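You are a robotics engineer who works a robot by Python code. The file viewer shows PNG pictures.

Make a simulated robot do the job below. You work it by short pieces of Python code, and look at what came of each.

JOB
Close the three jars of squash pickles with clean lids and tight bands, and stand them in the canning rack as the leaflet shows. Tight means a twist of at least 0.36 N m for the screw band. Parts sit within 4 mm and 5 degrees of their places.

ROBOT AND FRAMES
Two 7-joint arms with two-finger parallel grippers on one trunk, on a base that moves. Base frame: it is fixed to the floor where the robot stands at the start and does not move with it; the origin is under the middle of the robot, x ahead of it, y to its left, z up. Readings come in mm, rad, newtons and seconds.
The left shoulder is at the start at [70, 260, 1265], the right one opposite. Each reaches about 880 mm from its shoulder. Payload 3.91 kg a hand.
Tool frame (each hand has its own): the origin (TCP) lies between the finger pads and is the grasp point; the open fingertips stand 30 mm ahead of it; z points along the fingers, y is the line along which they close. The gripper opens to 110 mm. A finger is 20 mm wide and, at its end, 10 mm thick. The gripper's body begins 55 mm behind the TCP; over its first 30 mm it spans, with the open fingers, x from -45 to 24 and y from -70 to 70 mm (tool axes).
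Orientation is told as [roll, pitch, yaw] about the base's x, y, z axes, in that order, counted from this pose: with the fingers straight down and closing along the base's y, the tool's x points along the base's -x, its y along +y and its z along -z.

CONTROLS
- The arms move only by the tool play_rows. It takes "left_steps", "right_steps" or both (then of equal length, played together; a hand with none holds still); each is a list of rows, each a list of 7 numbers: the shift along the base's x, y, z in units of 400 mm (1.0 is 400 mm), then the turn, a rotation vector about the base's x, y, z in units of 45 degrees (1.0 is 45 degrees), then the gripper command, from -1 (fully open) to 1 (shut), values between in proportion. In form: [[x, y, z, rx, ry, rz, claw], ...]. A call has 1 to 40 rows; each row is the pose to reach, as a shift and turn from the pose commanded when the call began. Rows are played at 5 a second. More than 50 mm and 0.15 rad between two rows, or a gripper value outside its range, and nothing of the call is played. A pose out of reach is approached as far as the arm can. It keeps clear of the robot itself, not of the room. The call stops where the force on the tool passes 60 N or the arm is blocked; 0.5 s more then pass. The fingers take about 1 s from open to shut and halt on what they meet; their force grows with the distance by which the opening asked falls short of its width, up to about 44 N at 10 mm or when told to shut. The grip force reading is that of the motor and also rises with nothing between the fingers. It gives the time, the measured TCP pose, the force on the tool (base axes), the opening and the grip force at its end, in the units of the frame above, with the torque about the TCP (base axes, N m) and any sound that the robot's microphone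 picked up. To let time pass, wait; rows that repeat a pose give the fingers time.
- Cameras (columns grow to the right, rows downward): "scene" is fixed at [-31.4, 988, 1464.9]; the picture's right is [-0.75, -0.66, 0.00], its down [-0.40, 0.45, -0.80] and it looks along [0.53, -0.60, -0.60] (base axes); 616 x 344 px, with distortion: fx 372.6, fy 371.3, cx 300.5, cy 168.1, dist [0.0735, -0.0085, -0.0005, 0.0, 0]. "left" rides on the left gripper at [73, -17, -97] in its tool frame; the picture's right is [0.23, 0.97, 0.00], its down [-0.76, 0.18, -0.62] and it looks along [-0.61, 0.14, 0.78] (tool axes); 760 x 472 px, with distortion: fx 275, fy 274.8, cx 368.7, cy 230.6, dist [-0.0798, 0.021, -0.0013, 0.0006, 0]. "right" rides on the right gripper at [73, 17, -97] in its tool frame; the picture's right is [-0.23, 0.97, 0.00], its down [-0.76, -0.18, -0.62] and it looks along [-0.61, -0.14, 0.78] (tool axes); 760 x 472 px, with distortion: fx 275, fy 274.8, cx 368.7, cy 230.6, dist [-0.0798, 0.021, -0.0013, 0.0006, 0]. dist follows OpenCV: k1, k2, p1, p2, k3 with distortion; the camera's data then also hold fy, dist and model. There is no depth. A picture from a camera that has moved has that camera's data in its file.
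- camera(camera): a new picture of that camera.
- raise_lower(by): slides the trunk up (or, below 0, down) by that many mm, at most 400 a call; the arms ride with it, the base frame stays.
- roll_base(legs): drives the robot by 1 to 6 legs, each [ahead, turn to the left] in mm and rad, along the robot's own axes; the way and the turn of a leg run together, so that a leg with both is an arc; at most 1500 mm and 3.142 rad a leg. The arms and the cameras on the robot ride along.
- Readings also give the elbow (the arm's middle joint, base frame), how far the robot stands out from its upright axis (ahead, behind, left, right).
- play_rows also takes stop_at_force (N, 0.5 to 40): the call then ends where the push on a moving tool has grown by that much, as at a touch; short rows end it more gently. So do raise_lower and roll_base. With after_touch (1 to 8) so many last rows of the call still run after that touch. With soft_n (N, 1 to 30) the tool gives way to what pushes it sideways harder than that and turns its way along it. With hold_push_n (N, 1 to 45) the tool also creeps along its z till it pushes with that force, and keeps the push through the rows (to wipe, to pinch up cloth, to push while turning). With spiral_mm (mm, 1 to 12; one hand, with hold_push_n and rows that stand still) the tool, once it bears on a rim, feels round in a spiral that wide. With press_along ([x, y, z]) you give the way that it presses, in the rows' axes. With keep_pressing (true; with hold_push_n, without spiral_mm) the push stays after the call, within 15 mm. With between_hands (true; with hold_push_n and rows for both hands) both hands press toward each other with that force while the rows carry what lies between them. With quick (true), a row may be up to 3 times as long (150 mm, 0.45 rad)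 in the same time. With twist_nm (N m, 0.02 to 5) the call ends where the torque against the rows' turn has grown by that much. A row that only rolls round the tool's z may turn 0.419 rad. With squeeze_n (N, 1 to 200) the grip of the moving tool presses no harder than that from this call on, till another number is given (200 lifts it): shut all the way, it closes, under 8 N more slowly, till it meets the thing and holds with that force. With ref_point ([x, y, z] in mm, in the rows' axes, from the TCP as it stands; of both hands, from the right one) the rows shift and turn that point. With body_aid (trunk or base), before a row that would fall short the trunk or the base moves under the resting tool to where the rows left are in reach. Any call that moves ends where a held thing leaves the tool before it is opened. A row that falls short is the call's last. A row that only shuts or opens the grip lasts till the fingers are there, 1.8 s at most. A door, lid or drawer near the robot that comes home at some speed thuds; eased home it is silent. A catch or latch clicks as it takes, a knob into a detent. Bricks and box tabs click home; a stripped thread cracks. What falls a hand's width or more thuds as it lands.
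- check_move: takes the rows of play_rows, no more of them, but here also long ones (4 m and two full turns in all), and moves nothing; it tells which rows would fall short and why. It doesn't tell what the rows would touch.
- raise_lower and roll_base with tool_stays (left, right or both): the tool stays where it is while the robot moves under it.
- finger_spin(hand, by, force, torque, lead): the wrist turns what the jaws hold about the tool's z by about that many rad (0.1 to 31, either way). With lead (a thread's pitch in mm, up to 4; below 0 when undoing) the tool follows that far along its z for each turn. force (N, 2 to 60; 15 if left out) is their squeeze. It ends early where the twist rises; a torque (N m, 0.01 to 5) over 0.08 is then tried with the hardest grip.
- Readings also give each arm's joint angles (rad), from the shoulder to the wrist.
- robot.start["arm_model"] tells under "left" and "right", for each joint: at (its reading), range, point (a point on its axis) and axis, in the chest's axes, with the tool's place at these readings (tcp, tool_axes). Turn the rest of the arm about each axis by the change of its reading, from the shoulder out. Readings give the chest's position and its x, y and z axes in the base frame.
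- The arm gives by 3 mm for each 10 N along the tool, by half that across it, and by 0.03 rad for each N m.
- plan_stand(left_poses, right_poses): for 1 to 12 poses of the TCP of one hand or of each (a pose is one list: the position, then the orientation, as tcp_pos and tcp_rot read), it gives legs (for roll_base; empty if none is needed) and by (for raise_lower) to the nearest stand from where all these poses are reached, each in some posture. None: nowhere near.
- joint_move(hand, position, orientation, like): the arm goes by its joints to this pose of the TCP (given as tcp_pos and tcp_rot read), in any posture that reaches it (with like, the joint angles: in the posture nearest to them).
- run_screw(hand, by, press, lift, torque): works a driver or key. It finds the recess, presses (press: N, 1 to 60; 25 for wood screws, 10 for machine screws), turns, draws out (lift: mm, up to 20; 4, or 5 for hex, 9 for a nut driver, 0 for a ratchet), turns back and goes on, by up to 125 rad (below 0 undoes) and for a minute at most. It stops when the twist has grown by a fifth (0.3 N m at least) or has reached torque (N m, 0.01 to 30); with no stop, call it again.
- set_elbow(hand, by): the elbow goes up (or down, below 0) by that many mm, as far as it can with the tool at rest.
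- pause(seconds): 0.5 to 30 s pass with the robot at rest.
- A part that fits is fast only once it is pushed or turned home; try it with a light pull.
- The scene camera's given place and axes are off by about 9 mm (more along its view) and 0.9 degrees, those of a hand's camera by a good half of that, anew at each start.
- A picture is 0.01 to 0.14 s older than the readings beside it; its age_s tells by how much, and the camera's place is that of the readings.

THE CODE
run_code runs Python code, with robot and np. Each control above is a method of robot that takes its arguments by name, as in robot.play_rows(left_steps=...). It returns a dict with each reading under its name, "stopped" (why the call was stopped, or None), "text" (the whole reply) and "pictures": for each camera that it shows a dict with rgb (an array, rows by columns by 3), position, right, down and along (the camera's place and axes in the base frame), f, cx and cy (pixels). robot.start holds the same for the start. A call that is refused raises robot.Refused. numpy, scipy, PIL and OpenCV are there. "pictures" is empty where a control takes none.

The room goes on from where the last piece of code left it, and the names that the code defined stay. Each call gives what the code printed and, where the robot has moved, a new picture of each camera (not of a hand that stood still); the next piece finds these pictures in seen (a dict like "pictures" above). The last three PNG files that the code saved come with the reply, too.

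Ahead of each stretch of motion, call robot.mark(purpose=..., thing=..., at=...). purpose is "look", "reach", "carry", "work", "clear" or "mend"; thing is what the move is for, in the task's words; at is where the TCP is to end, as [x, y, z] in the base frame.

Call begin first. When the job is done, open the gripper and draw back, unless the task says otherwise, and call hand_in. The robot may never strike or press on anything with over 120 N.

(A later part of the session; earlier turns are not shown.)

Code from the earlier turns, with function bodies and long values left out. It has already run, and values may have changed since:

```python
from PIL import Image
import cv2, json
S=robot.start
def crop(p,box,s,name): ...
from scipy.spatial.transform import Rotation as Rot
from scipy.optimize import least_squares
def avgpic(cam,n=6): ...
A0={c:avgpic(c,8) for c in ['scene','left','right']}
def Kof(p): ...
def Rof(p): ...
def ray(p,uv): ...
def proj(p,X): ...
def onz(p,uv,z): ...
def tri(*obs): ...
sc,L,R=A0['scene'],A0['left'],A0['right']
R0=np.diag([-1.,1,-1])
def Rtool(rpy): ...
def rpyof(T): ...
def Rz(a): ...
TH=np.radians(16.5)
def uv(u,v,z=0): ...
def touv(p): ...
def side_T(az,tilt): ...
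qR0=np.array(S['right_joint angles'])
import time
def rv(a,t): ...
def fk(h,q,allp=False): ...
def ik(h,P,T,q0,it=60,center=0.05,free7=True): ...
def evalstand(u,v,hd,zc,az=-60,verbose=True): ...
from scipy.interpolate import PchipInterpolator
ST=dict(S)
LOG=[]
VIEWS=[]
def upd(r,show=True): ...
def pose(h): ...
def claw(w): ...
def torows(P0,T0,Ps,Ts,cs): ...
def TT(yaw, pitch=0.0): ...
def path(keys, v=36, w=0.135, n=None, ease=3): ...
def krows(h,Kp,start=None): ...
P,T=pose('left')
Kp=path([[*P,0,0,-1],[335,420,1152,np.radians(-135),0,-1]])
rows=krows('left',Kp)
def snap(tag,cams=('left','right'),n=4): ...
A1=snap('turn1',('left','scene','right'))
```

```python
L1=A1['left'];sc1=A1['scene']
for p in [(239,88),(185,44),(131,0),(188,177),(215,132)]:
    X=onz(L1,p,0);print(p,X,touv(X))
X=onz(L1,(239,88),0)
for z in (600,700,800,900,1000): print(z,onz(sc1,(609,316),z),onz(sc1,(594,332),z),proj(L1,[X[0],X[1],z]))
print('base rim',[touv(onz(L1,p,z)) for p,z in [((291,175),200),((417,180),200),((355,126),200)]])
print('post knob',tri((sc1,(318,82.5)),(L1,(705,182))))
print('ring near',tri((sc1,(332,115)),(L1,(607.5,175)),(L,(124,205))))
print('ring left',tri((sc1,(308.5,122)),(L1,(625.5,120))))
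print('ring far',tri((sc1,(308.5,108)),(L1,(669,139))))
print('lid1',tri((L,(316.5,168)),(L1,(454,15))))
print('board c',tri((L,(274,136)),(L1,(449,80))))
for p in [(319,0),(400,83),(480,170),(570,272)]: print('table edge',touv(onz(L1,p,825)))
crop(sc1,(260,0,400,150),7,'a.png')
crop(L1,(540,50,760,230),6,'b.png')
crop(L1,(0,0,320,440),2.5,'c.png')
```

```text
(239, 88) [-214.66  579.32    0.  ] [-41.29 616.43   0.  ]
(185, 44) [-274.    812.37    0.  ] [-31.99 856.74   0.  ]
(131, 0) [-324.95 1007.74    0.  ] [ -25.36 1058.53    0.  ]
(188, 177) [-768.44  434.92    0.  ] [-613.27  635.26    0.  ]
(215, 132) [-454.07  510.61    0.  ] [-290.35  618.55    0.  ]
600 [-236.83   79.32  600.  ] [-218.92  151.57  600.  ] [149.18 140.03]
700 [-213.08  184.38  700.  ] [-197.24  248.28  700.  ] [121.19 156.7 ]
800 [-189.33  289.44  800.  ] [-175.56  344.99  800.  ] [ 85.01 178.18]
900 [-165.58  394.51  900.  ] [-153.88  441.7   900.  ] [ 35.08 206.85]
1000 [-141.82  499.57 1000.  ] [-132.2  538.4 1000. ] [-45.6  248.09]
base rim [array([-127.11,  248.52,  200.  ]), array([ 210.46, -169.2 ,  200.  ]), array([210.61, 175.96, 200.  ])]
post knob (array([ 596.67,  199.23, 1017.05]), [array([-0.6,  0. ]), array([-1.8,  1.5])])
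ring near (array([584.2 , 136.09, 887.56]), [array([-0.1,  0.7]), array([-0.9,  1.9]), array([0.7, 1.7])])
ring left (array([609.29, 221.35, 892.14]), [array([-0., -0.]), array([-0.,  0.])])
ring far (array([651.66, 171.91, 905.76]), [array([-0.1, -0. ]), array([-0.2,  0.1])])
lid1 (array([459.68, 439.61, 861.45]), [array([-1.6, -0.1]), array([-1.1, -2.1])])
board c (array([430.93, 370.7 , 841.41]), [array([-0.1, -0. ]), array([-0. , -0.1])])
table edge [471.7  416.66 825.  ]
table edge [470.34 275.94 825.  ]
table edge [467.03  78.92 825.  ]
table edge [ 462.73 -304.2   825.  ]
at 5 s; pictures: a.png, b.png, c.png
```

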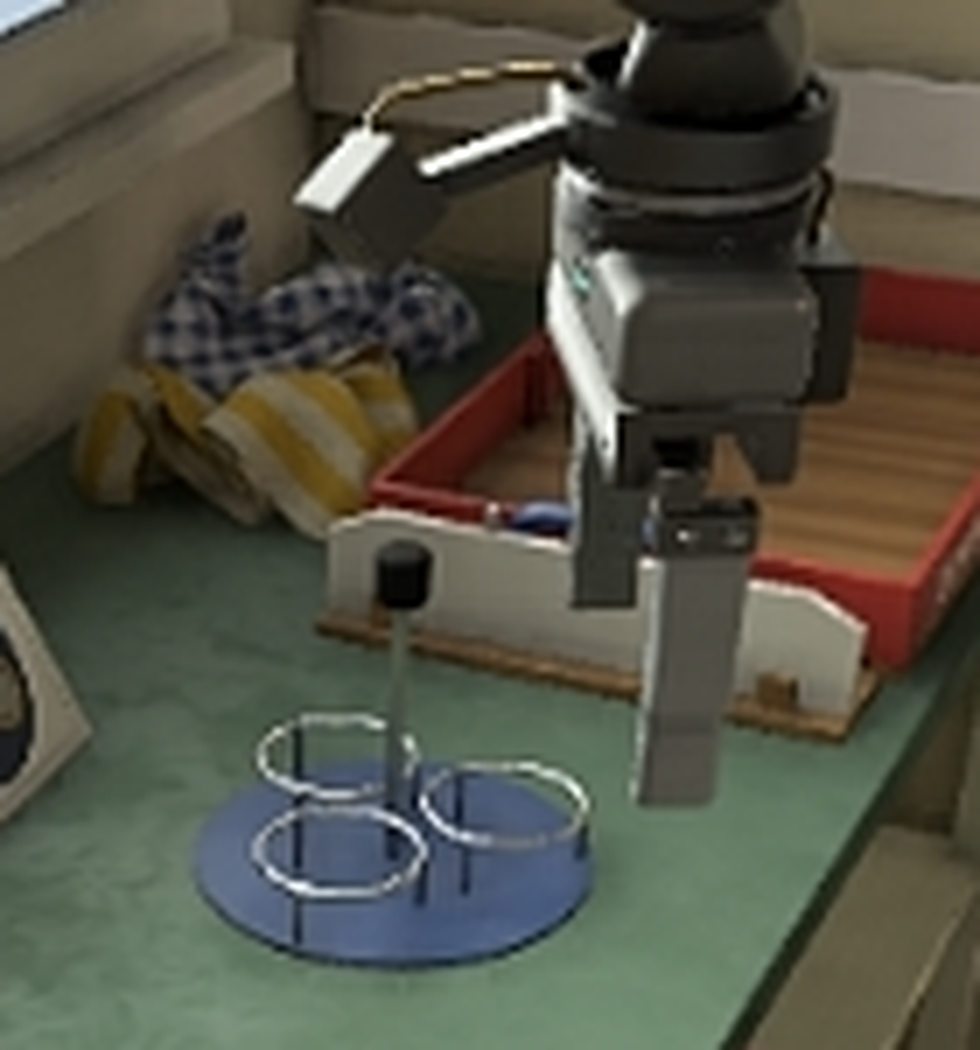

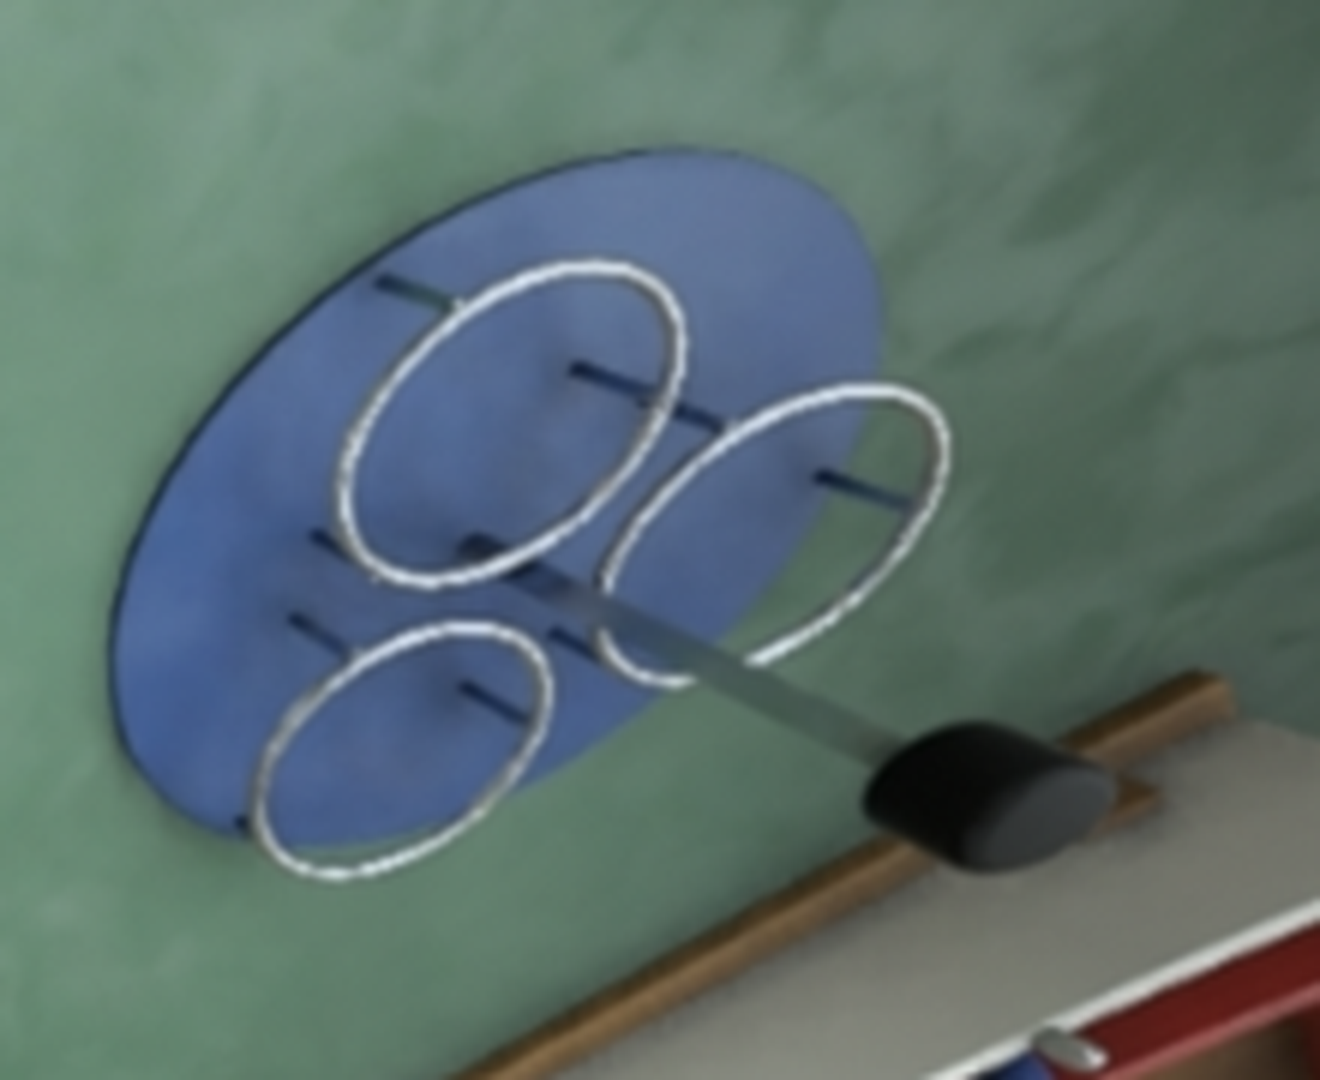

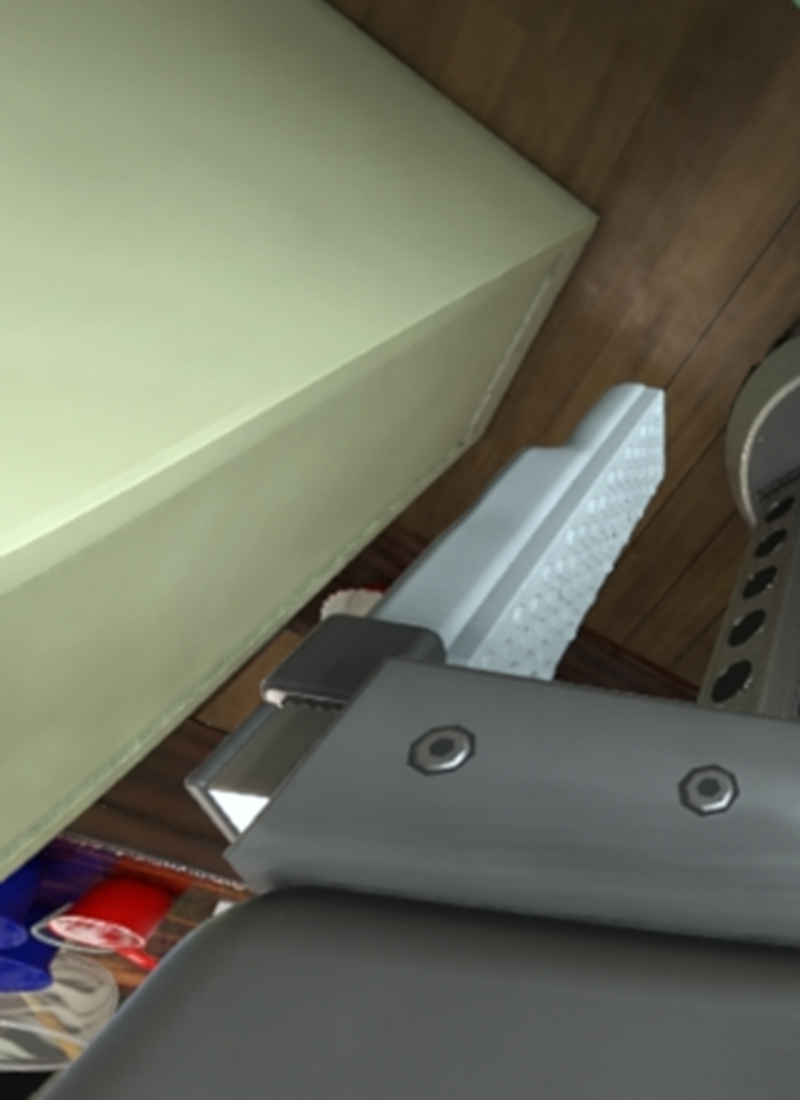

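```python
from scipy.ndimage import map_coordinates, gaussian_filter
from PIL import ImageDraw
def circ(c,r,n=72,a0=0,a1=2*np.pi):
    a=np.linspace(a0,a1,n,endpoint=False); return np.c_[c[0]+r*np.cos(a),c[1]+r*np.sin(a),np.full(n,c[2])]
def chan(p,mode):
    im=p['rgb'].astype(float)
    if mode=='gray': return im.mean(2)
    if mode=='blue': return im[...,2]
    if mode=='b-g': return im[...,2]-im[...,1]
    if mode=='rg': return (im[...,0]+im[...,1])/2
def edges(p,c,r,kind,mode='gray',rng=3.0,n=60,thr=6):
    # kind: 'out' bright inside, 'in' bright outside, 'ridge' bright line, 'dark' dark line
    I=chan(p,mode); U=proj(p,circ(c,r,n)); U2=proj(p,circ(c,r+1,n))
    t=np.roll(U,-1,0)-np.roll(U,1,0); N=np.c_[t[:,1],-t[:,0]]; N/=np.linalg.norm(N,axis=1)[:,None]
    N*=np.sign(np.sum(N*(U2-U),1))[:,None]
    s=np.arange(-rng-1.5,rng+1.51,0.1); out=[]
    for u,nn in zip(U,N):
        if not(2<u[0]<I.shape[1]-3 and 2<u[1]<I.shape[0]-3): continue
        tt=np.array([-nn[1],nn[0]])
        pr=np.mean([map_coordinates(I,[(u[1]+s*nn[1]+k*tt[1]),(u[0]+s*nn[0]+k*tt[0])],order=1,mode='nearest') for k in(-0.7,0,0.7)],0)
        if kind in('out','in'):
            g=gaussian_filter(pr,5,order=1)*10*(-1 if kind=='out' else 1)
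        else:
            g=gaussian_filter(pr,8,order=2)*100*(-1 if kind=='ridge' else 1)
        m=np.abs(s)<=rng; i=np.argmax(np.where(m,g,-1e9))
        if g[i]>thr and abs(s[i])<rng-0.15: out.append(u+s[i]*nn)
    return np.array(out).reshape(-1,2)
def fitc(p,E,z,c0,r0,fixr=False):
    X=onz(p,E,z)[:,:2]
    f=lambda x:np.linalg.norm(X-x[:2],axis=1)-(r0 if fixr else x[2])
    o=least_squares(f,[c0[0],c0[1],r0],loss='cauchy',f_scale=0.5)
    return np.array([o.x[0],o.x[1],z]),(r0 if fixr else o.x[2]),f(o.x)
def find(p,uv0,z,r,kind,mode='gray',rng=3,thr=6,n=60):
    c=onz(p,uv0,z)
    for rg in(rng,rng*0.7,1.5):
        E=edges(p,c,r,kind,mode,rg,n,thr)
        c,r,res=fitc(p,E,z,c,r)
    return c,r,E,res
def overlay(p,box,s,name,pts=(),curves=()):
    im=Image.fromarray(p['rgb']).crop(box); im=im.resize((int(im.width*s),int(im.height*s)),Image.BICUBIC); d=ImageDraw.Draw(im)
    tr=lambda U:(np.array(U)+0.5-np.array(box[:2]))*s
    for C in curves:
        U=tr(proj(p,C)); 
        for u in U: d.ellipse([u[0]-1,u[1]-1,u[0]+1,u[1]+1],fill=(0,255,255))
    for E in pts:
        for u in tr(E): d.ellipse([u[0]-1.3,u[1]-1.3,u[0]+1.3,u[1]+1.3],fill=(255,0,0))
    im.save(name)
TYP={'lid':(855,34,'out','blue'),'bandi':(860,26,'in','rg'),'ring':(880,39.5,'ridge','gray'),'rim':(945,32,'ridge','gray'),'disc':(838,99,'out','b-g')}
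seeds={0:{'lid1':(295.5,183),'lid2':(271.3,209.3),'lid3':(213,278),'bandi1':(260.8,180.5),'bandi2':(231,211),'bandi3':(194.5,250),'rim1':(229.6,145.5),'rim2':(196,173.5),'rim3':(153.8,206.5),'ringN':(332,115),'ringL':(308.5,122),'ringF':(308,108),'disc0':(316,123)},
 1:{'lid1':(316.5,168),'lid2':(388.5,169),'lid3':(521,168.5),'bandi1':(342,212),'bandi2':(415,211),'rim1':(343,280),'rim2':(417,279.5),'ringN':(124,205)},
 2:{'lid1':(625.5,125),'lid2':(709.5,93),'bandi1':(643,159.5),'rim1':(675,220),'ringN':(435,231),'ringF':(446.5,260),'ringL':(478,233),'disc0':(447,236)},
 3:{'lid1':(454,15),'ringN':(607.5,175),'ringL':(625.5,120),'ringF':(669,139),'disc0':(622,135)}}
VW={0:sc1,1:L,2:R,3:L1}
OBS=[]
for k,sd in seeds.items():
    p=VW[k];pts=[]
    for nm,u0 in sd.items():
        z,r,kind,mode=TYP[nm[:-1]]
        c,r,E,res=find(p,u0,z,r,kind,mode,3 if nm!='disc0' else 5,thr=4)
        print(k,nm,c,round(r,1),len(E),np.median(np.abs(res)).round(2))
        E=E[np.abs(res)<1.5]; OBS.append((p,nm,E)); pts.append(E)
    if k==0: overlay(p,(125,90,355,300),5,'a.png',pts)
    if k==1: overlay(p,(90,130,560,310),3,'b.png',pts)
    if k==2: overlay(p,(395,60,760,290),4,'c.png',pts)
```

```text
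0 lid1 [475.26 431.49 855.  ] 32.6 60 0.38
0 lid2 [451.26 544.17 855.  ] 32.4 60 0.27
0 lid3 [399.22 756.47 855.  ] 32.3 60 0.21
0 bandi1 [544.7 489.8 860. ] 26.1 60 0.31
0 bandi2 [513.08 615.41 860.  ] 26.0 60 0.26
0 bandi3 [481.49 740.33 860.  ] 26.2 60 0.23
0 rim1 [627.25 511.7  945.  ] 28.6 60 0.36
0 rim2 [595.07 637.24 945.  ] 28.6 60 0.28
0 rim3 [562.97 762.09 945.  ] 28.9 60 0.26
0 ringN [599.51 117.81 880.  ] 36.9 60 0.64
0 ringL [628.2  201.04 880.  ] 36.9 60 0.56
0 ringF [688.08 132.3  880.  ] 36.6 56 0.58
0 disc0 [651.67 134.21 838.  ] 96.7 59 1.25
1 lid1 [464.87 441.09 855.  ] 32.0 60 0.15
1 lid2 [441.22 550.75 855.  ] 31.9 60 0.14
1 lid3 [389.91 757.73 855.  ] 31.8 60 0.14
1 bandi1 [534.05 494.4  860.  ] 25.5 60 0.17
1 bandi2 [502.93 616.39 860.  ] 25.4 60 0.15
1 rim1 [603.35 515.12 945.  ] 32.1 39 1.27
1 rim2 [582.02 635.83 945.  ] 27.4 57 0.24
1 ringN [590.3  127.36 880.  ] 35.7 60 0.25
2 lid1 [455.4  416.42 855.  ] 31.0 60 0.13
2 lid2 [431.81 521.96 855.  ] 30.9 60 0.14
2 bandi1 [521.5 463.4 860. ] 24.6 60 0.22
2 rim1 [588.67 472.91 945.  ] 32.4 35 0.87
2 ringN [578.15  98.15 880.  ] 34.4 60 0.2
2 ringF [658.44 114.55 880.  ] 34.2 57 0.25
2 ringL [603.1  177.29 880.  ] 35.0 52 0.62
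2 disc0 [625.38 132.   838.  ] 90.7 43 0.2
3 lid1 [462.68 440.51 855.  ] 31.6 35 0.1
3 ringN [588.34 131.7  880.  ] 35.0 60 0.17
3 ringL [615.58 210.98 880.  ] 34.9 60 0.13
3 ringF [670.23 148.08 880.  ] 34.8 55 0.17
3 disc0 [632.62 152.25 838.  ] 92.3 58 0.2
at 5 s; pictures: a.png, b.png, c.png
```

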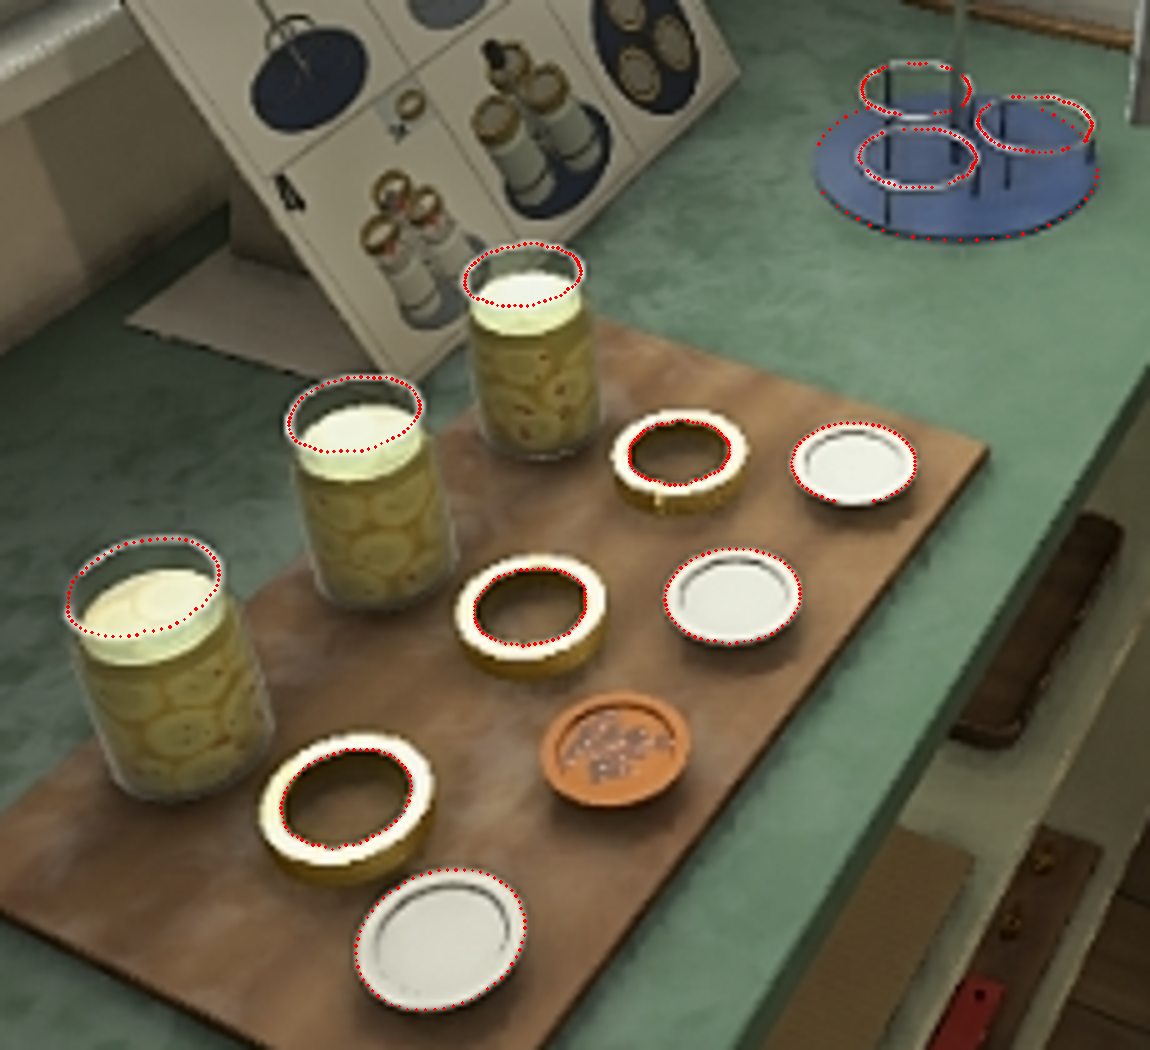

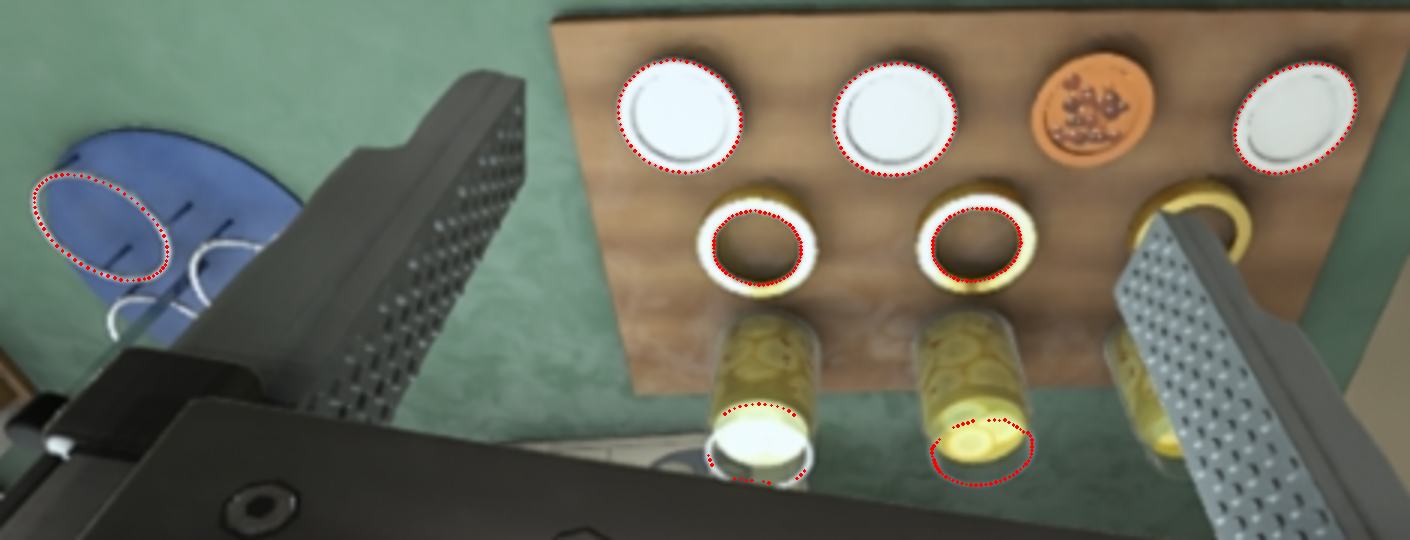

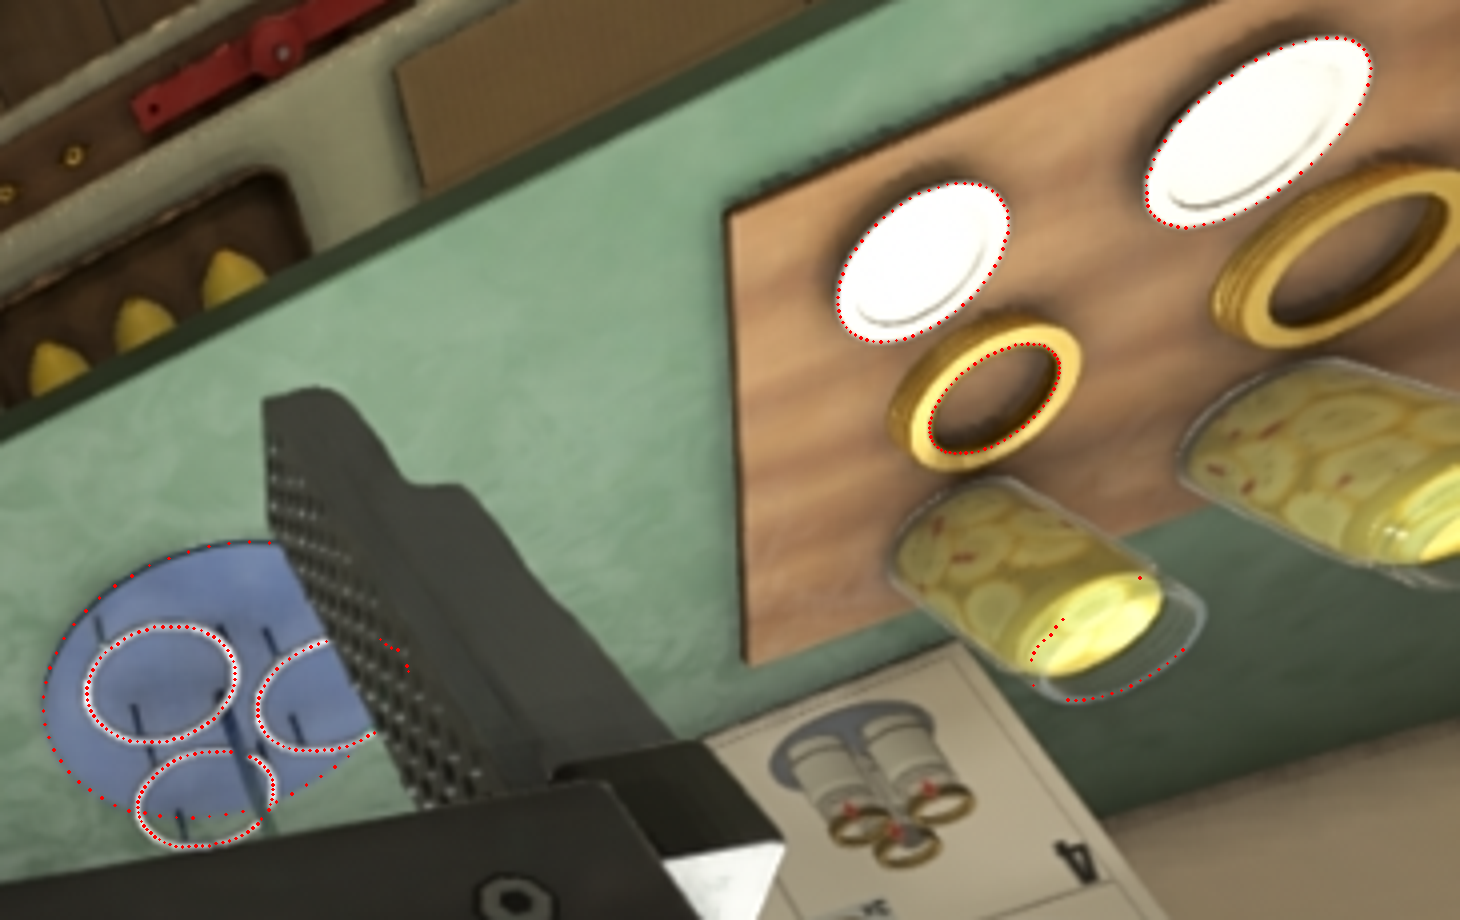

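```python
OBS=[o for o in OBS if not(o[1]=='rim1' and o[0]['cam']!='scene') and not(o[0]['cam']=='scene' and o[1] in('disc0','ringN'))]
CAL={c:np.zeros(6) for c in('scene','left','right')}
def cor(p,x=None,dv=None):
    x=CAL[p['cam']] if x is None else x
    if dv is not None: x=x+dv
    Rc=Rof(p); q=dict(p); Rn=Rc@Rot.from_rotvec(x[3:]).as_matrix()
    q['position']=np.array(p['position'])+Rc@x[:3]; q['right'],q['down'],q['along']=Rn.T
    return q
def normd(p,E):
    n=cv2.undistortPointsIter(np.array(E,float).reshape(-1,1,2),Kof(p),np.array(p['dist'],float),None,None,(3,50,1e-9)).reshape(-1,2)
    return np.c_[n,np.ones(len(n))]
OBJ={}; TY={t:np.array(v[:2],float) for t,v in TYP.items()}
def BA(obs,extra=None,verbose=True,sv=(0.5,0.0012)):
    names=sorted({o[1] for o in obs}); types=sorted({n[:-1] for n in names}); cams=sorted({o[0]['cam'] for o in obs})
    views=[]
    for o in obs:
        if o[0]['cam']!='scene' and not any(o[0] is v for v in views): views.append(o[0])
    for p,nm,E in obs:
        if nm not in OBJ: OBJ[nm]=onz(cor(p),E,TY[nm[:-1]][0]).mean(0)[:2]
    x0=np.concatenate([CAL[c] for c in cams]+[OBJ[n] for n in names]+[TY[t] for t in types]+[np.zeros(6)]*len(views))
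    ic={c:6*i for i,c in enumerate(cams)}; b=6*len(cams); io={n:b+2*i for i,n in enumerate(names)}; b+=2*len(names); it={t:b+2*i for i,t in enumerate(types)}; b+=2*len(types)
    iv={id(v):b+6*i for i,v in enumerate(views)}
    pre=[(p,nm,normd(p,E),Rof(p),np.array(p['position'])) for p,nm,E in obs]
    def f(x,split=False):
        out=[]
        for p,nm,N,Rc,o in pre:
            d6=x[ic[p['cam']]:][:6]+(x[iv[id(p)]:][:6] if id(p) in iv else 0)
            Rn=Rc@Rot.from_rotvec(d6[3:]).as_matrix(); oo=o+Rc@d6[:3]
            z,r=x[it[nm[:-1]]:][:2]; c=x[io[nm]:][:2]
            D=N@Rn.T; lam=(z-oo[2])/D[:,2]; X=oo[:2]+D[:,:2]*lam[:,None]
            dv=X-c; rr=np.linalg.norm(dv,axis=1); n=dv/rr[:,None]
            n3=np.c_[n,-(n*D[:,:2]).sum(1)/D[:,2]]*lam[:,None]
            gpx=np.linalg.norm(n3@Rn[:,:2],axis=1)/p['f']
            e=(rr-r)/gpx
            e=e/np.sqrt(1+np.abs(e)/0.4)
            out.append(e/0.15*np.sqrt(4/len(e)) if not split else e)
        if split: return out
        for c in cams:
            s=(6,0.009) if c=='scene' else (3.2,0.005)
            out.append(x[ic[c]:][:6]/np.repeat(s,3))
        for v in views: out.append(x[iv[id(v)]:][:6]/np.repeat(sv,3))
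        if extra: out.append(np.array(extra({c:x[ic[c]:][:6] for c in cams},{n:x[io[n]:][:2] for n in names},{t:x[it[t]:][:2] for t in types})))
        return np.concatenate(out)
    o=least_squares(f,x0,x_scale='jac',max_nfev=60); x=o.x
    sd=np.sqrt(np.diag(np.linalg.pinv(o.jac.T@o.jac)))
    for c in cams: CAL[c]=x[ic[c]:][:6].copy()
    for n in names: OBJ[n]=x[io[n]:][:2].copy()
    for t in types: TY[t]=x[it[t]:][:2].copy()
    for v in views: v['dv']=x[iv[id(v)]:][:6].copy()
    if verbose:
        print('cost',o.cost)
        for c in cams: print(c,CAL[c][:3],np.degrees(CAL[c][3:]),'sd',sd[ic[c]:][:3],np.degrees(sd[ic[c]+3:][:3]))
        for t in types: print(t,'z,r',TY[t],'sd',sd[it[t]:][:2])
        for n in names: print(n,OBJ[n],'uv',touv([*OBJ[n],0])[:2],'sd',sd[io[n]:][:2])
        if verbose>1:
            for (p,nm,E),e in zip(obs,f(x,True)): print(p['cam'],p['tag'],nm,len(e),'rms %.2f mean %.2f'%(np.sqrt(np.mean(e**2)),e.mean()))
    return o
BA(OBS,verbose=2);
```

```text
cost 49.297826741230416
left [-1.45 -2.56  2.85] [0.24 0.32 0.12] sd [0.56 1.7  1.83] [0.12 0.13 0.14]
right [ 3.3   1.1  -4.77] [-0.03  0.2   0.39] sd [2.48 1.94 2.05] [0.13 0.17 0.15]
scene [ 2.25  6.41 -5.12] [-0.68 -0.11 -0.3 ] sd [2.76 3.02 4.12] [0.12 0.17 0.19]
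bandi z,r [841.73  26.29] sd [3.7  0.18]
disc z,r [821.3   95.74] sd [4.04 0.65]
lid z,r [841.58  32.53] sd [3.64 0.2 ]
rim z,r [926.02  28.94] sd [3.36 0.22]
ring z,r [851.26  37.48] sd [3.78 0.25]
bandi1 [540.52 495.51] uv [658.99 321.59] sd [1.51 0.93]
bandi2 [509.02 621.67] uv [664.62 451.5 ] sd [1.41 1.35]
bandi3 [477.34 747.72] uv [670.05 581.36] sd [1.5 2. ]
disc0 [645.05 142.21] uv [658.88 -46.85] sd [2.54 2.28]
lid1 [466.91 440.79] uv [572.88 290.03] sd [1.07 0.7 ]
lid2 [442.95 552.7 ] uv [581.68 404.14] sd [0.99 0.91]
lid3 [390.84 765.21] uv [592.08 622.69] sd [1.19 2.03]
rim1 [626.03 516.72] uv [747.   317.64] sd [2.14 1.35]
rim2 [594.38 642.94] uv [752.51 447.65] sd [1.95 1.6 ]
rim3 [562.27 769.  ] uv [757.53 577.64] sd [1.98 2.23]
ringF [694.86 125.38] uv [701.85 -77.13] sd [2.79 2.4 ]
ringL [635.61 193.13] uv [664.29   4.65] sd [2.34 1.95]
ringN [606.87 107.97] uv [612.55 -68.83] sd [2.29 2.39]
scene turn1 lid1 55 rms 0.10 mean -0.01
scene turn1 lid2 60 rms 0.09 mean -0.04
scene turn1 lid3 60 rms 0.10 mean -0.04
scene turn1 bandi1 60 rms 0.10 mean -0.02
scene turn1 bandi2 60 rms 0.11 mean -0.01
scene turn1 bandi3 60 rms 0.11 mean 0.05
scene turn1 rim1 60 rms 0.14 mean -0.04
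scene turn1 rim2 60 rms 0.14 mean -0.02
scene turn1 rim3 60 rms 0.14 mean 0.08
scene turn1 ringL 52 rms 0.11 mean 0.01
scene turn1 ringF 46 rms 0.12 mean -0.05
left start lid1 60 rms 0.09 mean 0.02
left start lid2 60 rms 0.07 mean 0.00
left start lid3 60 rms 0.10 mean 0.05
left start bandi1 60 rms 0.12 mean -0.02
left start bandi2 60 rms 0.09 mean -0.03
left start rim2 55 rms 0.18 mean -0.07
left start ringN 60 rms 0.11 mean 0.00
right start lid1 60 rms 0.13 mean 0.06
right start lid2 60 rms 0.14 mean 0.04
right start bandi1 60 rms 0.11 mean 0.02
right start ringN 60 rms 0.11 mean -0.04
right start ringF 57 rms 0.13 mean -0.06
right start ringL 42 rms 0.25 mean 0.09
right start disc0 41 rms 0.11 mean 0.00
left turn1 lid1 35 rms 0.09 mean -0.03
left turn1 ringN 60 rms 0.14 mean 0.04
left turn1 ringL 60 rms 0.11 mean 0.01
left turn1 ringF 55 rms 0.11 mean 0.02
left turn1 disc0 56 rms 0.14 mean 0.03
at 5 s; pictures: none, as the robot has not moved
```

```python
TH=np.radians(14.2)
cs,cL,cR,cL1=cor(sc1),cor(L,dv=L['dv']),cor(R,dv=R['dv']),cor(L1,dv=L1['dv'])
for n in OBJ: print(n,touv([*OBJ[n],0])[:2])
print('board c',tri((cL,(274,136)),(cL1,(449,80)),(cs,(323,179)),(cR,(577,112.5))))
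print('board c2',tri((cL,(564.5,133.5)),(cs,(217,319))))
print('knob top',tri((cs,(318,78.5)),(cL1,(714.5,185))))
for p in [(319,0),(400,83),(480,170),(570,272)]: print('table edge',touv(onz(cL1,p,818)))
for p in [(239,88),(185,44),(131,0),(188,177)]: print('cab',touv(onz(cL1,p,0)))
print('table corner',touv(onz(cL,(614,86),818)))
for z in (0,200,400,600,800,900,1000,1050,1100):
    X=onz(cs,(609,316),z); print(z,touv(X),proj(cL1,X))
print('level',tri((cs,(322,288)),(cR,(431,88)))[0],'card',touv(tri((cs,(320,261)),(cR,(494,77)))[0]))
print('leaflet',touv(tri((cs,(204,167)),(cR,(635,221)))[0]),touv(tri((cs,(136,71)),(cR,(750,364)))[0]), touv(onz(cs,(272.5,105),820)))
cur=[]
for j in '123':
    c=OBJ['rim'+j]; cur+= [circ([*c,827],33.5,50),circ([*c,895],33.5,50),circ([*c,926],30.5,50)]
    c=OBJ['bandi'+j]; cur+=[circ([*c,841.7],34.5,50),circ([*c,827],34.5,50)]
overlay(cs,(125,125,315,300),7,'a.png',curves=cur)
overlay(cR,(590,70,760,245),7,'b.png',curves=cur)
crop(sc1,(230,130,460,344),5,'c.png')
```

```text
lid1 [560.78 312.79]
lid2 [564.99 427.15]
lid3 [566.61 645.95]
bandi1 [645.55 347.78]
bandi2 [645.97 477.8 ]
bandi3 [646.18 607.78]
rim1 [733.65 347.36]
rim2 [733.94 477.49]
rim3 [733.74 607.58]
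ringL [663.56  31.31]
ringF [704.38 -48.9 ]
ringN [614.82 -44.19]
disc0 [660.23 -20.37]
board c (array([434.16, 367.16, 823.73]), [array([-0.6,  0.1]), array([-0.5,  0.8]), array([-0.6,  0.2]), array([ 0.3, -0.2])])
board c2 (array([322.66, 810.5 , 826.82]), [array([-0. ,  0.1]), array([0., 0.])])
knob top (array([646.13, 140.67, 975.46]), [array([-0.9, -0. ]), array([-2.7,  2. ])])
table edge [456.31 436.12 818.  ]
table edge [461.1  294.41 818.  ]
table edge [466.41  95.7  818.  ]
table edge [ 478.91 -291.52  818.  ]
cab [-55.68 610.27   0.  ]
cab [-56.71 849.14   0.  ]
cab [ -58.72 1049.55    0.  ]
cab [-620.93  603.5     0.  ]
table corner [443.65 760.26 818.  ]
0 [-509.32 -416.49    0.  ] [349.79 263.9 ]
200 [-411.48 -226.72  200.  ] [333.63 264.04]
400 [-313.64  -36.94  400.  ] [309.96 264.21]
600 [-215.8   152.83  600.  ] [272.12 264.4 ]
800 [-117.96  342.6   800.  ] [202.87 264.48]
900 [-69.04 437.49 900.  ] [141.66 264.35]
1000 [ -20.12  532.38 1000.  ] [ 34.25 264.32]
1050 [   4.34  579.82 1050.  ] [-76.59 265.89]
1100 [  28.8   627.26 1100.  ] [-429.24  278.02]
level [503.52 245.13 135.49] card [510.02 241.28 471.01]
leaflet [821.44 360.04 828.36] [ 968.61  372.64 1082.45] [850.89 -57.9  820.  ]
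at 5 s; pictures: a.png, b.png, c.png
```

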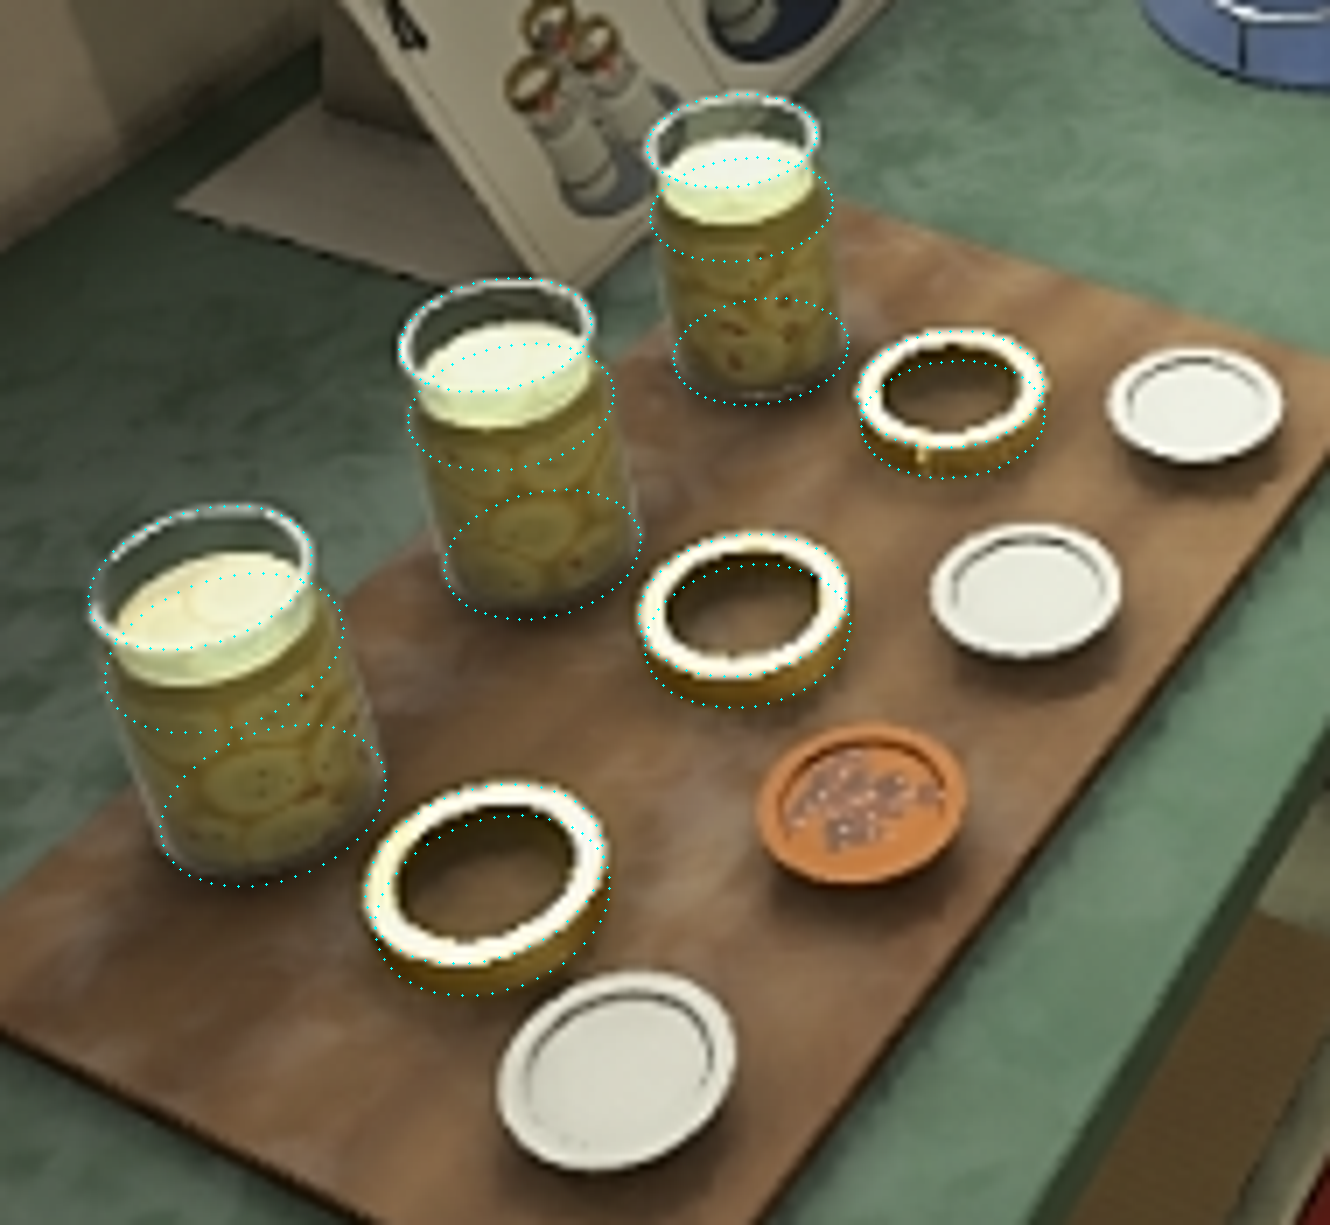

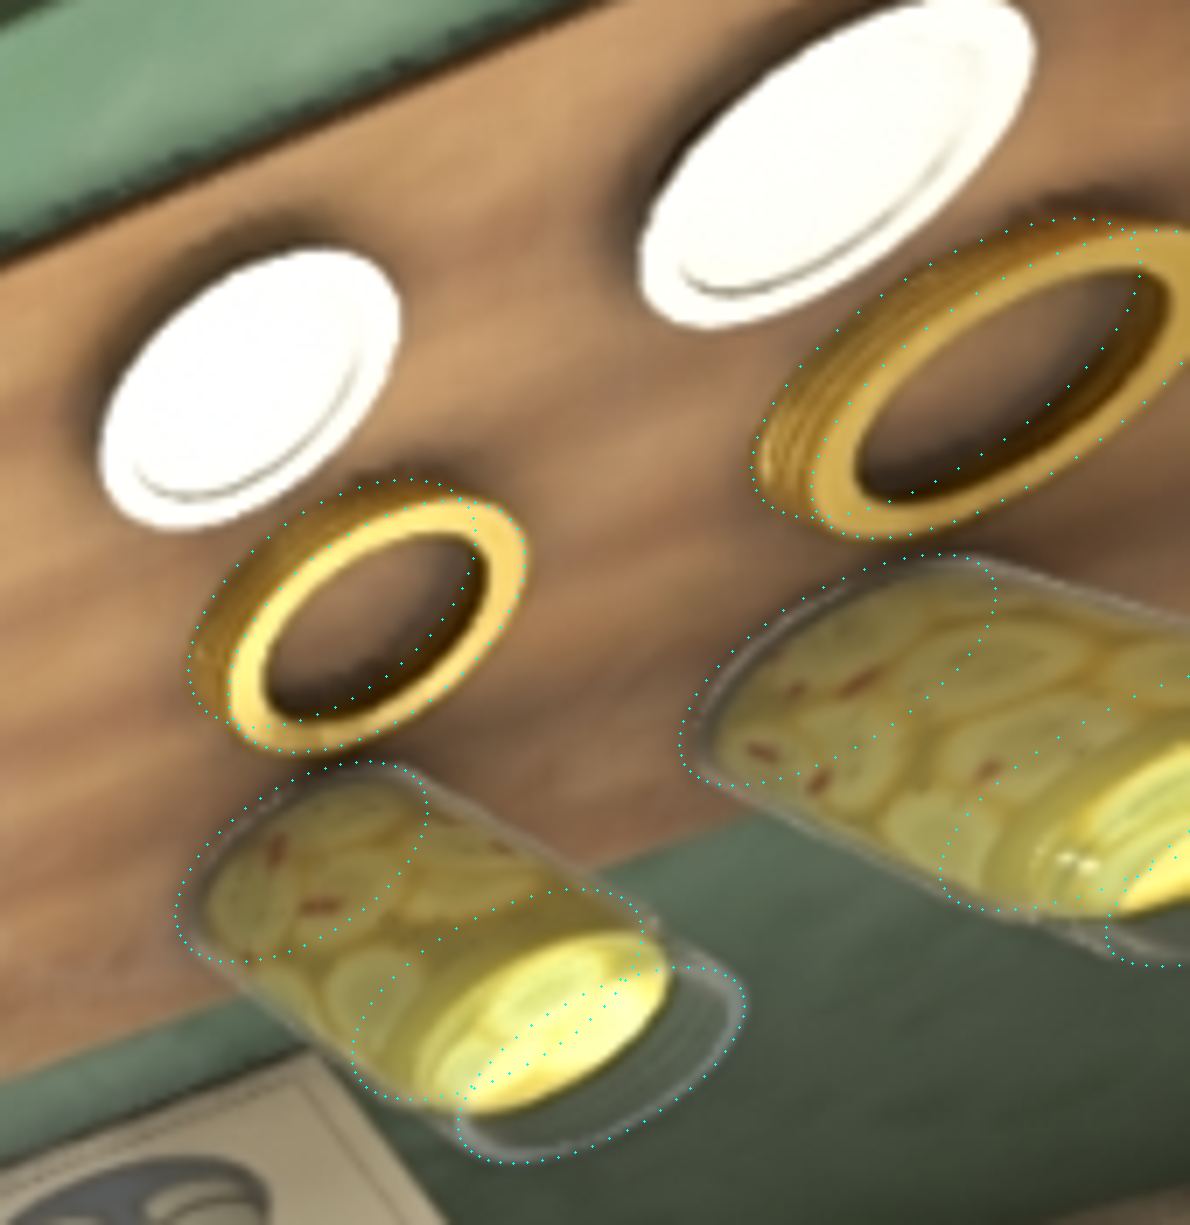

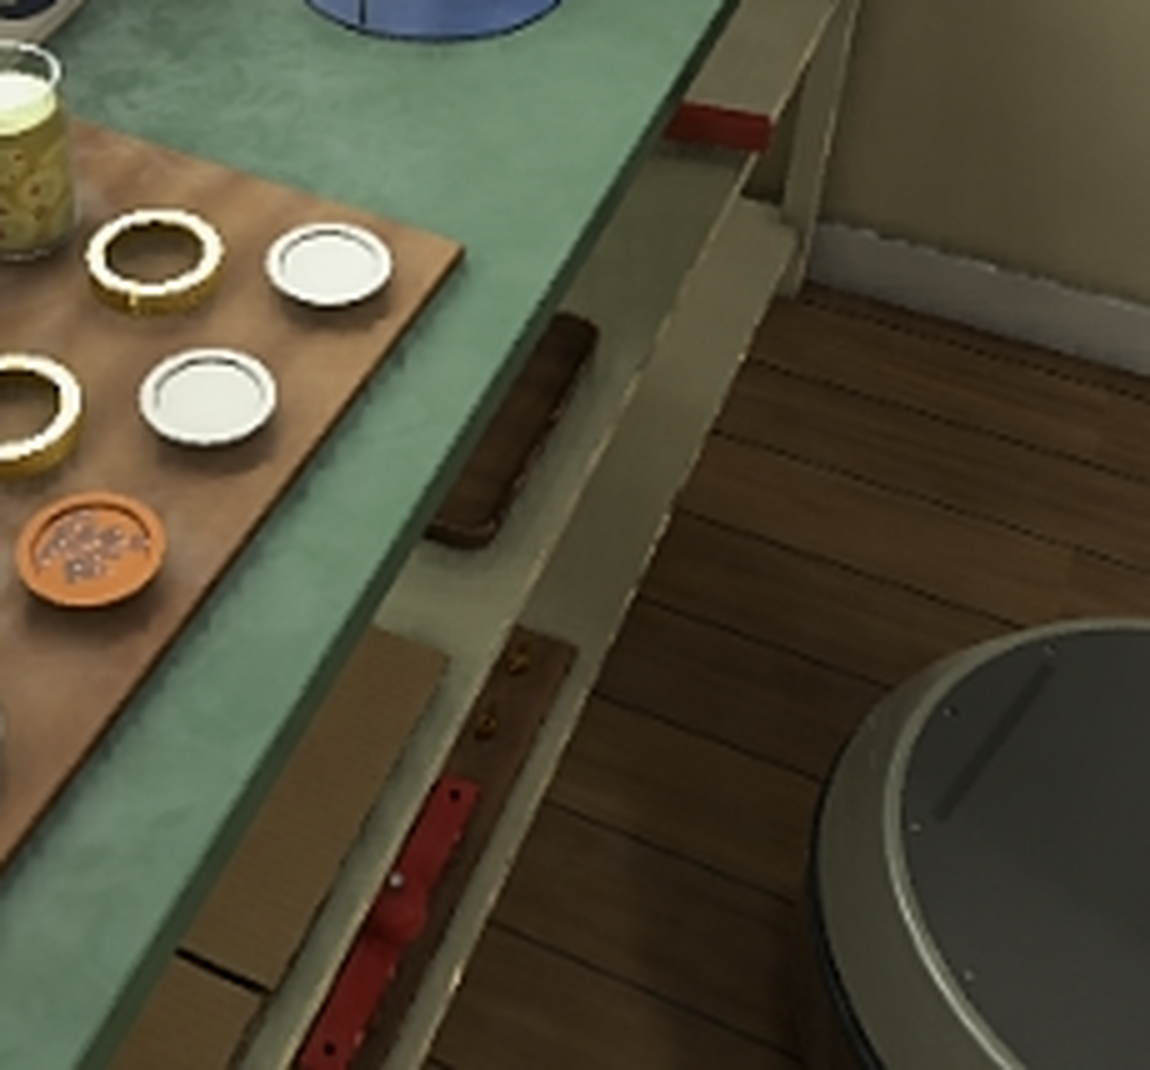

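```python
def U2(n,z): return np.r_[OBJ[n],z]
def evalstand(u,v,hd,zc,az=-55,verbose=False,it=40):
    c=uv(u,v,zc); Rc=Rz(TH+np.radians(hd)); out=[]
    for n,p in dict(lid1=U2('lid1',862),lid3=U2('lid3',862),jar3=U2('rim3',945),jar3h=U2('rim3',1000),rackF=U2('ringF',940),rackFh=U2('ringF',990),rackNh=U2('ringN',990)).items():
        q,e,er,m=ik('right',Rc.T@(p-c),Rc.T@Rtool([0,0,TH]),[1.6,0.5,-2,1.5,-1.2,0.1,-3.5],it=it)
        out.append((n,q,e,er,m))
    for n,p in dict(h1=U2('rim1',880),h3=U2('rim3',880)).items():
        T=side_T(TH+np.radians(az),np.radians(10))
        q,e,er,m=ik('left',Rc.T@(p-12*T[:,2]-c),Rc.T@T,[0.6,0.3,-1.2,1.5,0,0,-2.3],it=it)
        out.append((n,q,e,er,m))
        if verbose: print('   pts',[touv(Rc@x+c).round().tolist() for x in fk('left',q,True)[2][1:6]])
    if verbose:
        for o in out: print(o[0],o[1],'err %.1f %.2f margin %.2f'%o[2:])
    return out
t0=time.time()
for u,v in[(165,345),(165,310),(140,330)]:
  for hd in(22,28,34):
    for zc in(1200,1265,1320):
        o=evalstand(u,v,hd,zc)
        print(u,v,hd,zc,' '.join('%s %.2f'%(x[0],x[4]-x[2]/100) for x in o))
print(time.time()-t0)
```

```text
165 345 22 1200 lid1 0.17 lid3 -0.00 jar3 0.04 jar3h 0.04 rackF -0.00 rackFh -0.24 rackNh -0.67 h1 0.48 h3 0.89
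165 345 22 1265 lid1 0.28 lid3 -0.01 jar3 0.01 jar3h 0.04 rackF 0.09 rackFh -0.00 rackNh 0.13 h1 0.44 h3 0.81
165 345 22 1320 lid1 0.28 lid3 -0.05 jar3 -0.01 jar3h 0.01 rackF 0.26 rackFh 0.11 rackNh 0.16 h1 0.37 h3 0.71
165 345 28 1200 lid1 0.07 lid3 0.14 jar3 0.24 jar3h 0.25 rackF 0.39 rackFh 0.46 rackNh -1.16 h1 0.36 h3 0.73
165 345 28 1265 lid1 0.21 lid3 0.13 jar3 0.23 jar3h 0.24 rackF 0.16 rackFh 0.18 rackNh 0.20 h1 0.31 h3 0.64
165 345 28 1320 lid1 0.27 lid3 0.11 jar3 0.22 jar3h 0.23 rackF 0.35 rackFh 0.18 rackNh 0.27 h1 0.22 h3 0.51
165 345 34 1200 lid1 -0.01 lid3 0.28 jar3 0.25 jar3h 0.25 rackF 0.45 rackFh 0.43 rackNh -1.58 h1 0.23 h3 0.56
165 345 34 1265 lid1 0.13 lid3 0.27 jar3 0.25 jar3h 0.25 rackF 0.37 rackFh 0.41 rackNh 0.19 h1 0.16 h3 0.45
165 345 34 1320 lid1 0.26 lid3 0.25 jar3 0.25 jar3h 0.25 rackF 0.51 rackFh 0.38 rackNh 0.25 h1 0.03 h3 0.19
165 310 22 1200 lid1 0.25 lid3 -0.37 jar3 -0.12 jar3h -0.11 rackF -0.00 rackFh -0.02 rackNh -0.39 h1 0.55 h3 0.92
165 310 22 1265 lid1 0.29 lid3 -0.38 jar3 -0.15 jar3h -0.12 rackF 0.10 rackFh -0.00 rackNh -0.11 h1 0.50 h3 0.83
165 310 22 1320 lid1 0.29 lid3 -0.47 jar3 -0.20 jar3h -0.15 rackF 0.24 rackFh 0.11 rackNh 0.11 h1 0.43 h3 0.69
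165 310 28 1200 lid1 0.15 lid3 0.03 jar3 0.10 jar3h 0.10 rackF 0.42 rackFh 0.40 rackNh -0.86 h1 0.42 h3 0.75
165 310 28 1265 lid1 0.27 lid3 0.00 jar3 0.08 jar3h 0.10 rackF 0.11 rackFh 0.17 rackNh 0.12 h1 0.37 h3 0.66
165 310 28 1320 lid1 0.28 lid3 0.00 jar3 0.04 jar3h 0.08 rackF 0.31 rackFh 0.13 rackNh 0.20 h1 0.29 h3 0.40
165 310 34 1200 lid1 0.05 lid3 0.19 jar3 0.23 jar3h 0.24 rackF 0.39 rackFh 0.36 rackNh -1.30 h1 0.29 h3 0.57
165 310 34 1265 lid1 0.20 lid3 0.17 jar3 0.23 jar3h 0.23 rackF 0.29 rackFh 0.34 rackNh 0.11 h1 0.23 h3 0.44
165 310 34 1320 lid1 0.27 lid3 0.15 jar3 0.23 jar3h 0.23 rackF 0.45 rackFh 0.30 rackNh 0.18 h1 0.11 h3 0.14
140 330 22 1200 lid1 0.27 lid3 -0.07 jar3 -0.06 jar3h -0.06 rackF -0.00 rackFh -0.00 rackNh -0.46 h1 0.47 h3 0.84
140 330 22 1265 lid1 0.28 lid3 -0.11 jar3 -0.10 jar3h -0.07 rackF 0.11 rackFh -0.00 rackNh 0.28 h1 0.41 h3 0.75
140 330 22 1320 lid1 0.29 lid3 -0.33 jar3 -0.15 jar3h -0.10 rackF 0.25 rackFh 0.12 rackNh 0.11 h1 0.32 h3 0.54
140 330 28 1200 lid1 0.17 lid3 0.11 jar3 0.15 jar3h 0.15 rackF 0.50 rackFh 0.49 rackNh -0.98 h1 0.33 h3 0.66
140 330 28 1265 lid1 0.27 lid3 0.09 jar3 0.12 jar3h 0.15 rackF 0.11 rackFh 0.35 rackNh 0.24 h1 0.26 h3 0.55
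140 330 28 1320 lid1 0.28 lid3 0.04 jar3 0.06 jar3h 0.12 rackF 0.30 rackFh 0.13 rackNh 0.27 h1 0.14 h3 0.26
140 330 34 1200 lid1 0.07 lid3 0.27 jar3 0.23 jar3h 0.23 rackF 0.42 rackFh 0.47 rackNh -1.45 h1 0.19 h3 0.47
140 330 34 1265 lid1 0.22 lid3 0.25 jar3 0.23 jar3h 0.23 rackF 0.28 rackFh 0.35 rackNh 0.22 h1 0.09 h3 0.14
140 330 34 1320 lid1 0.28 lid3 0.23 jar3 0.23 jar3h 0.23 rackF 0.44 rackFh 0.29 rackNh 0.29 h1 -0.17 h3 -0.00
8.894272327423096
at 5 s; pictures: none, as the robot has not moved
```

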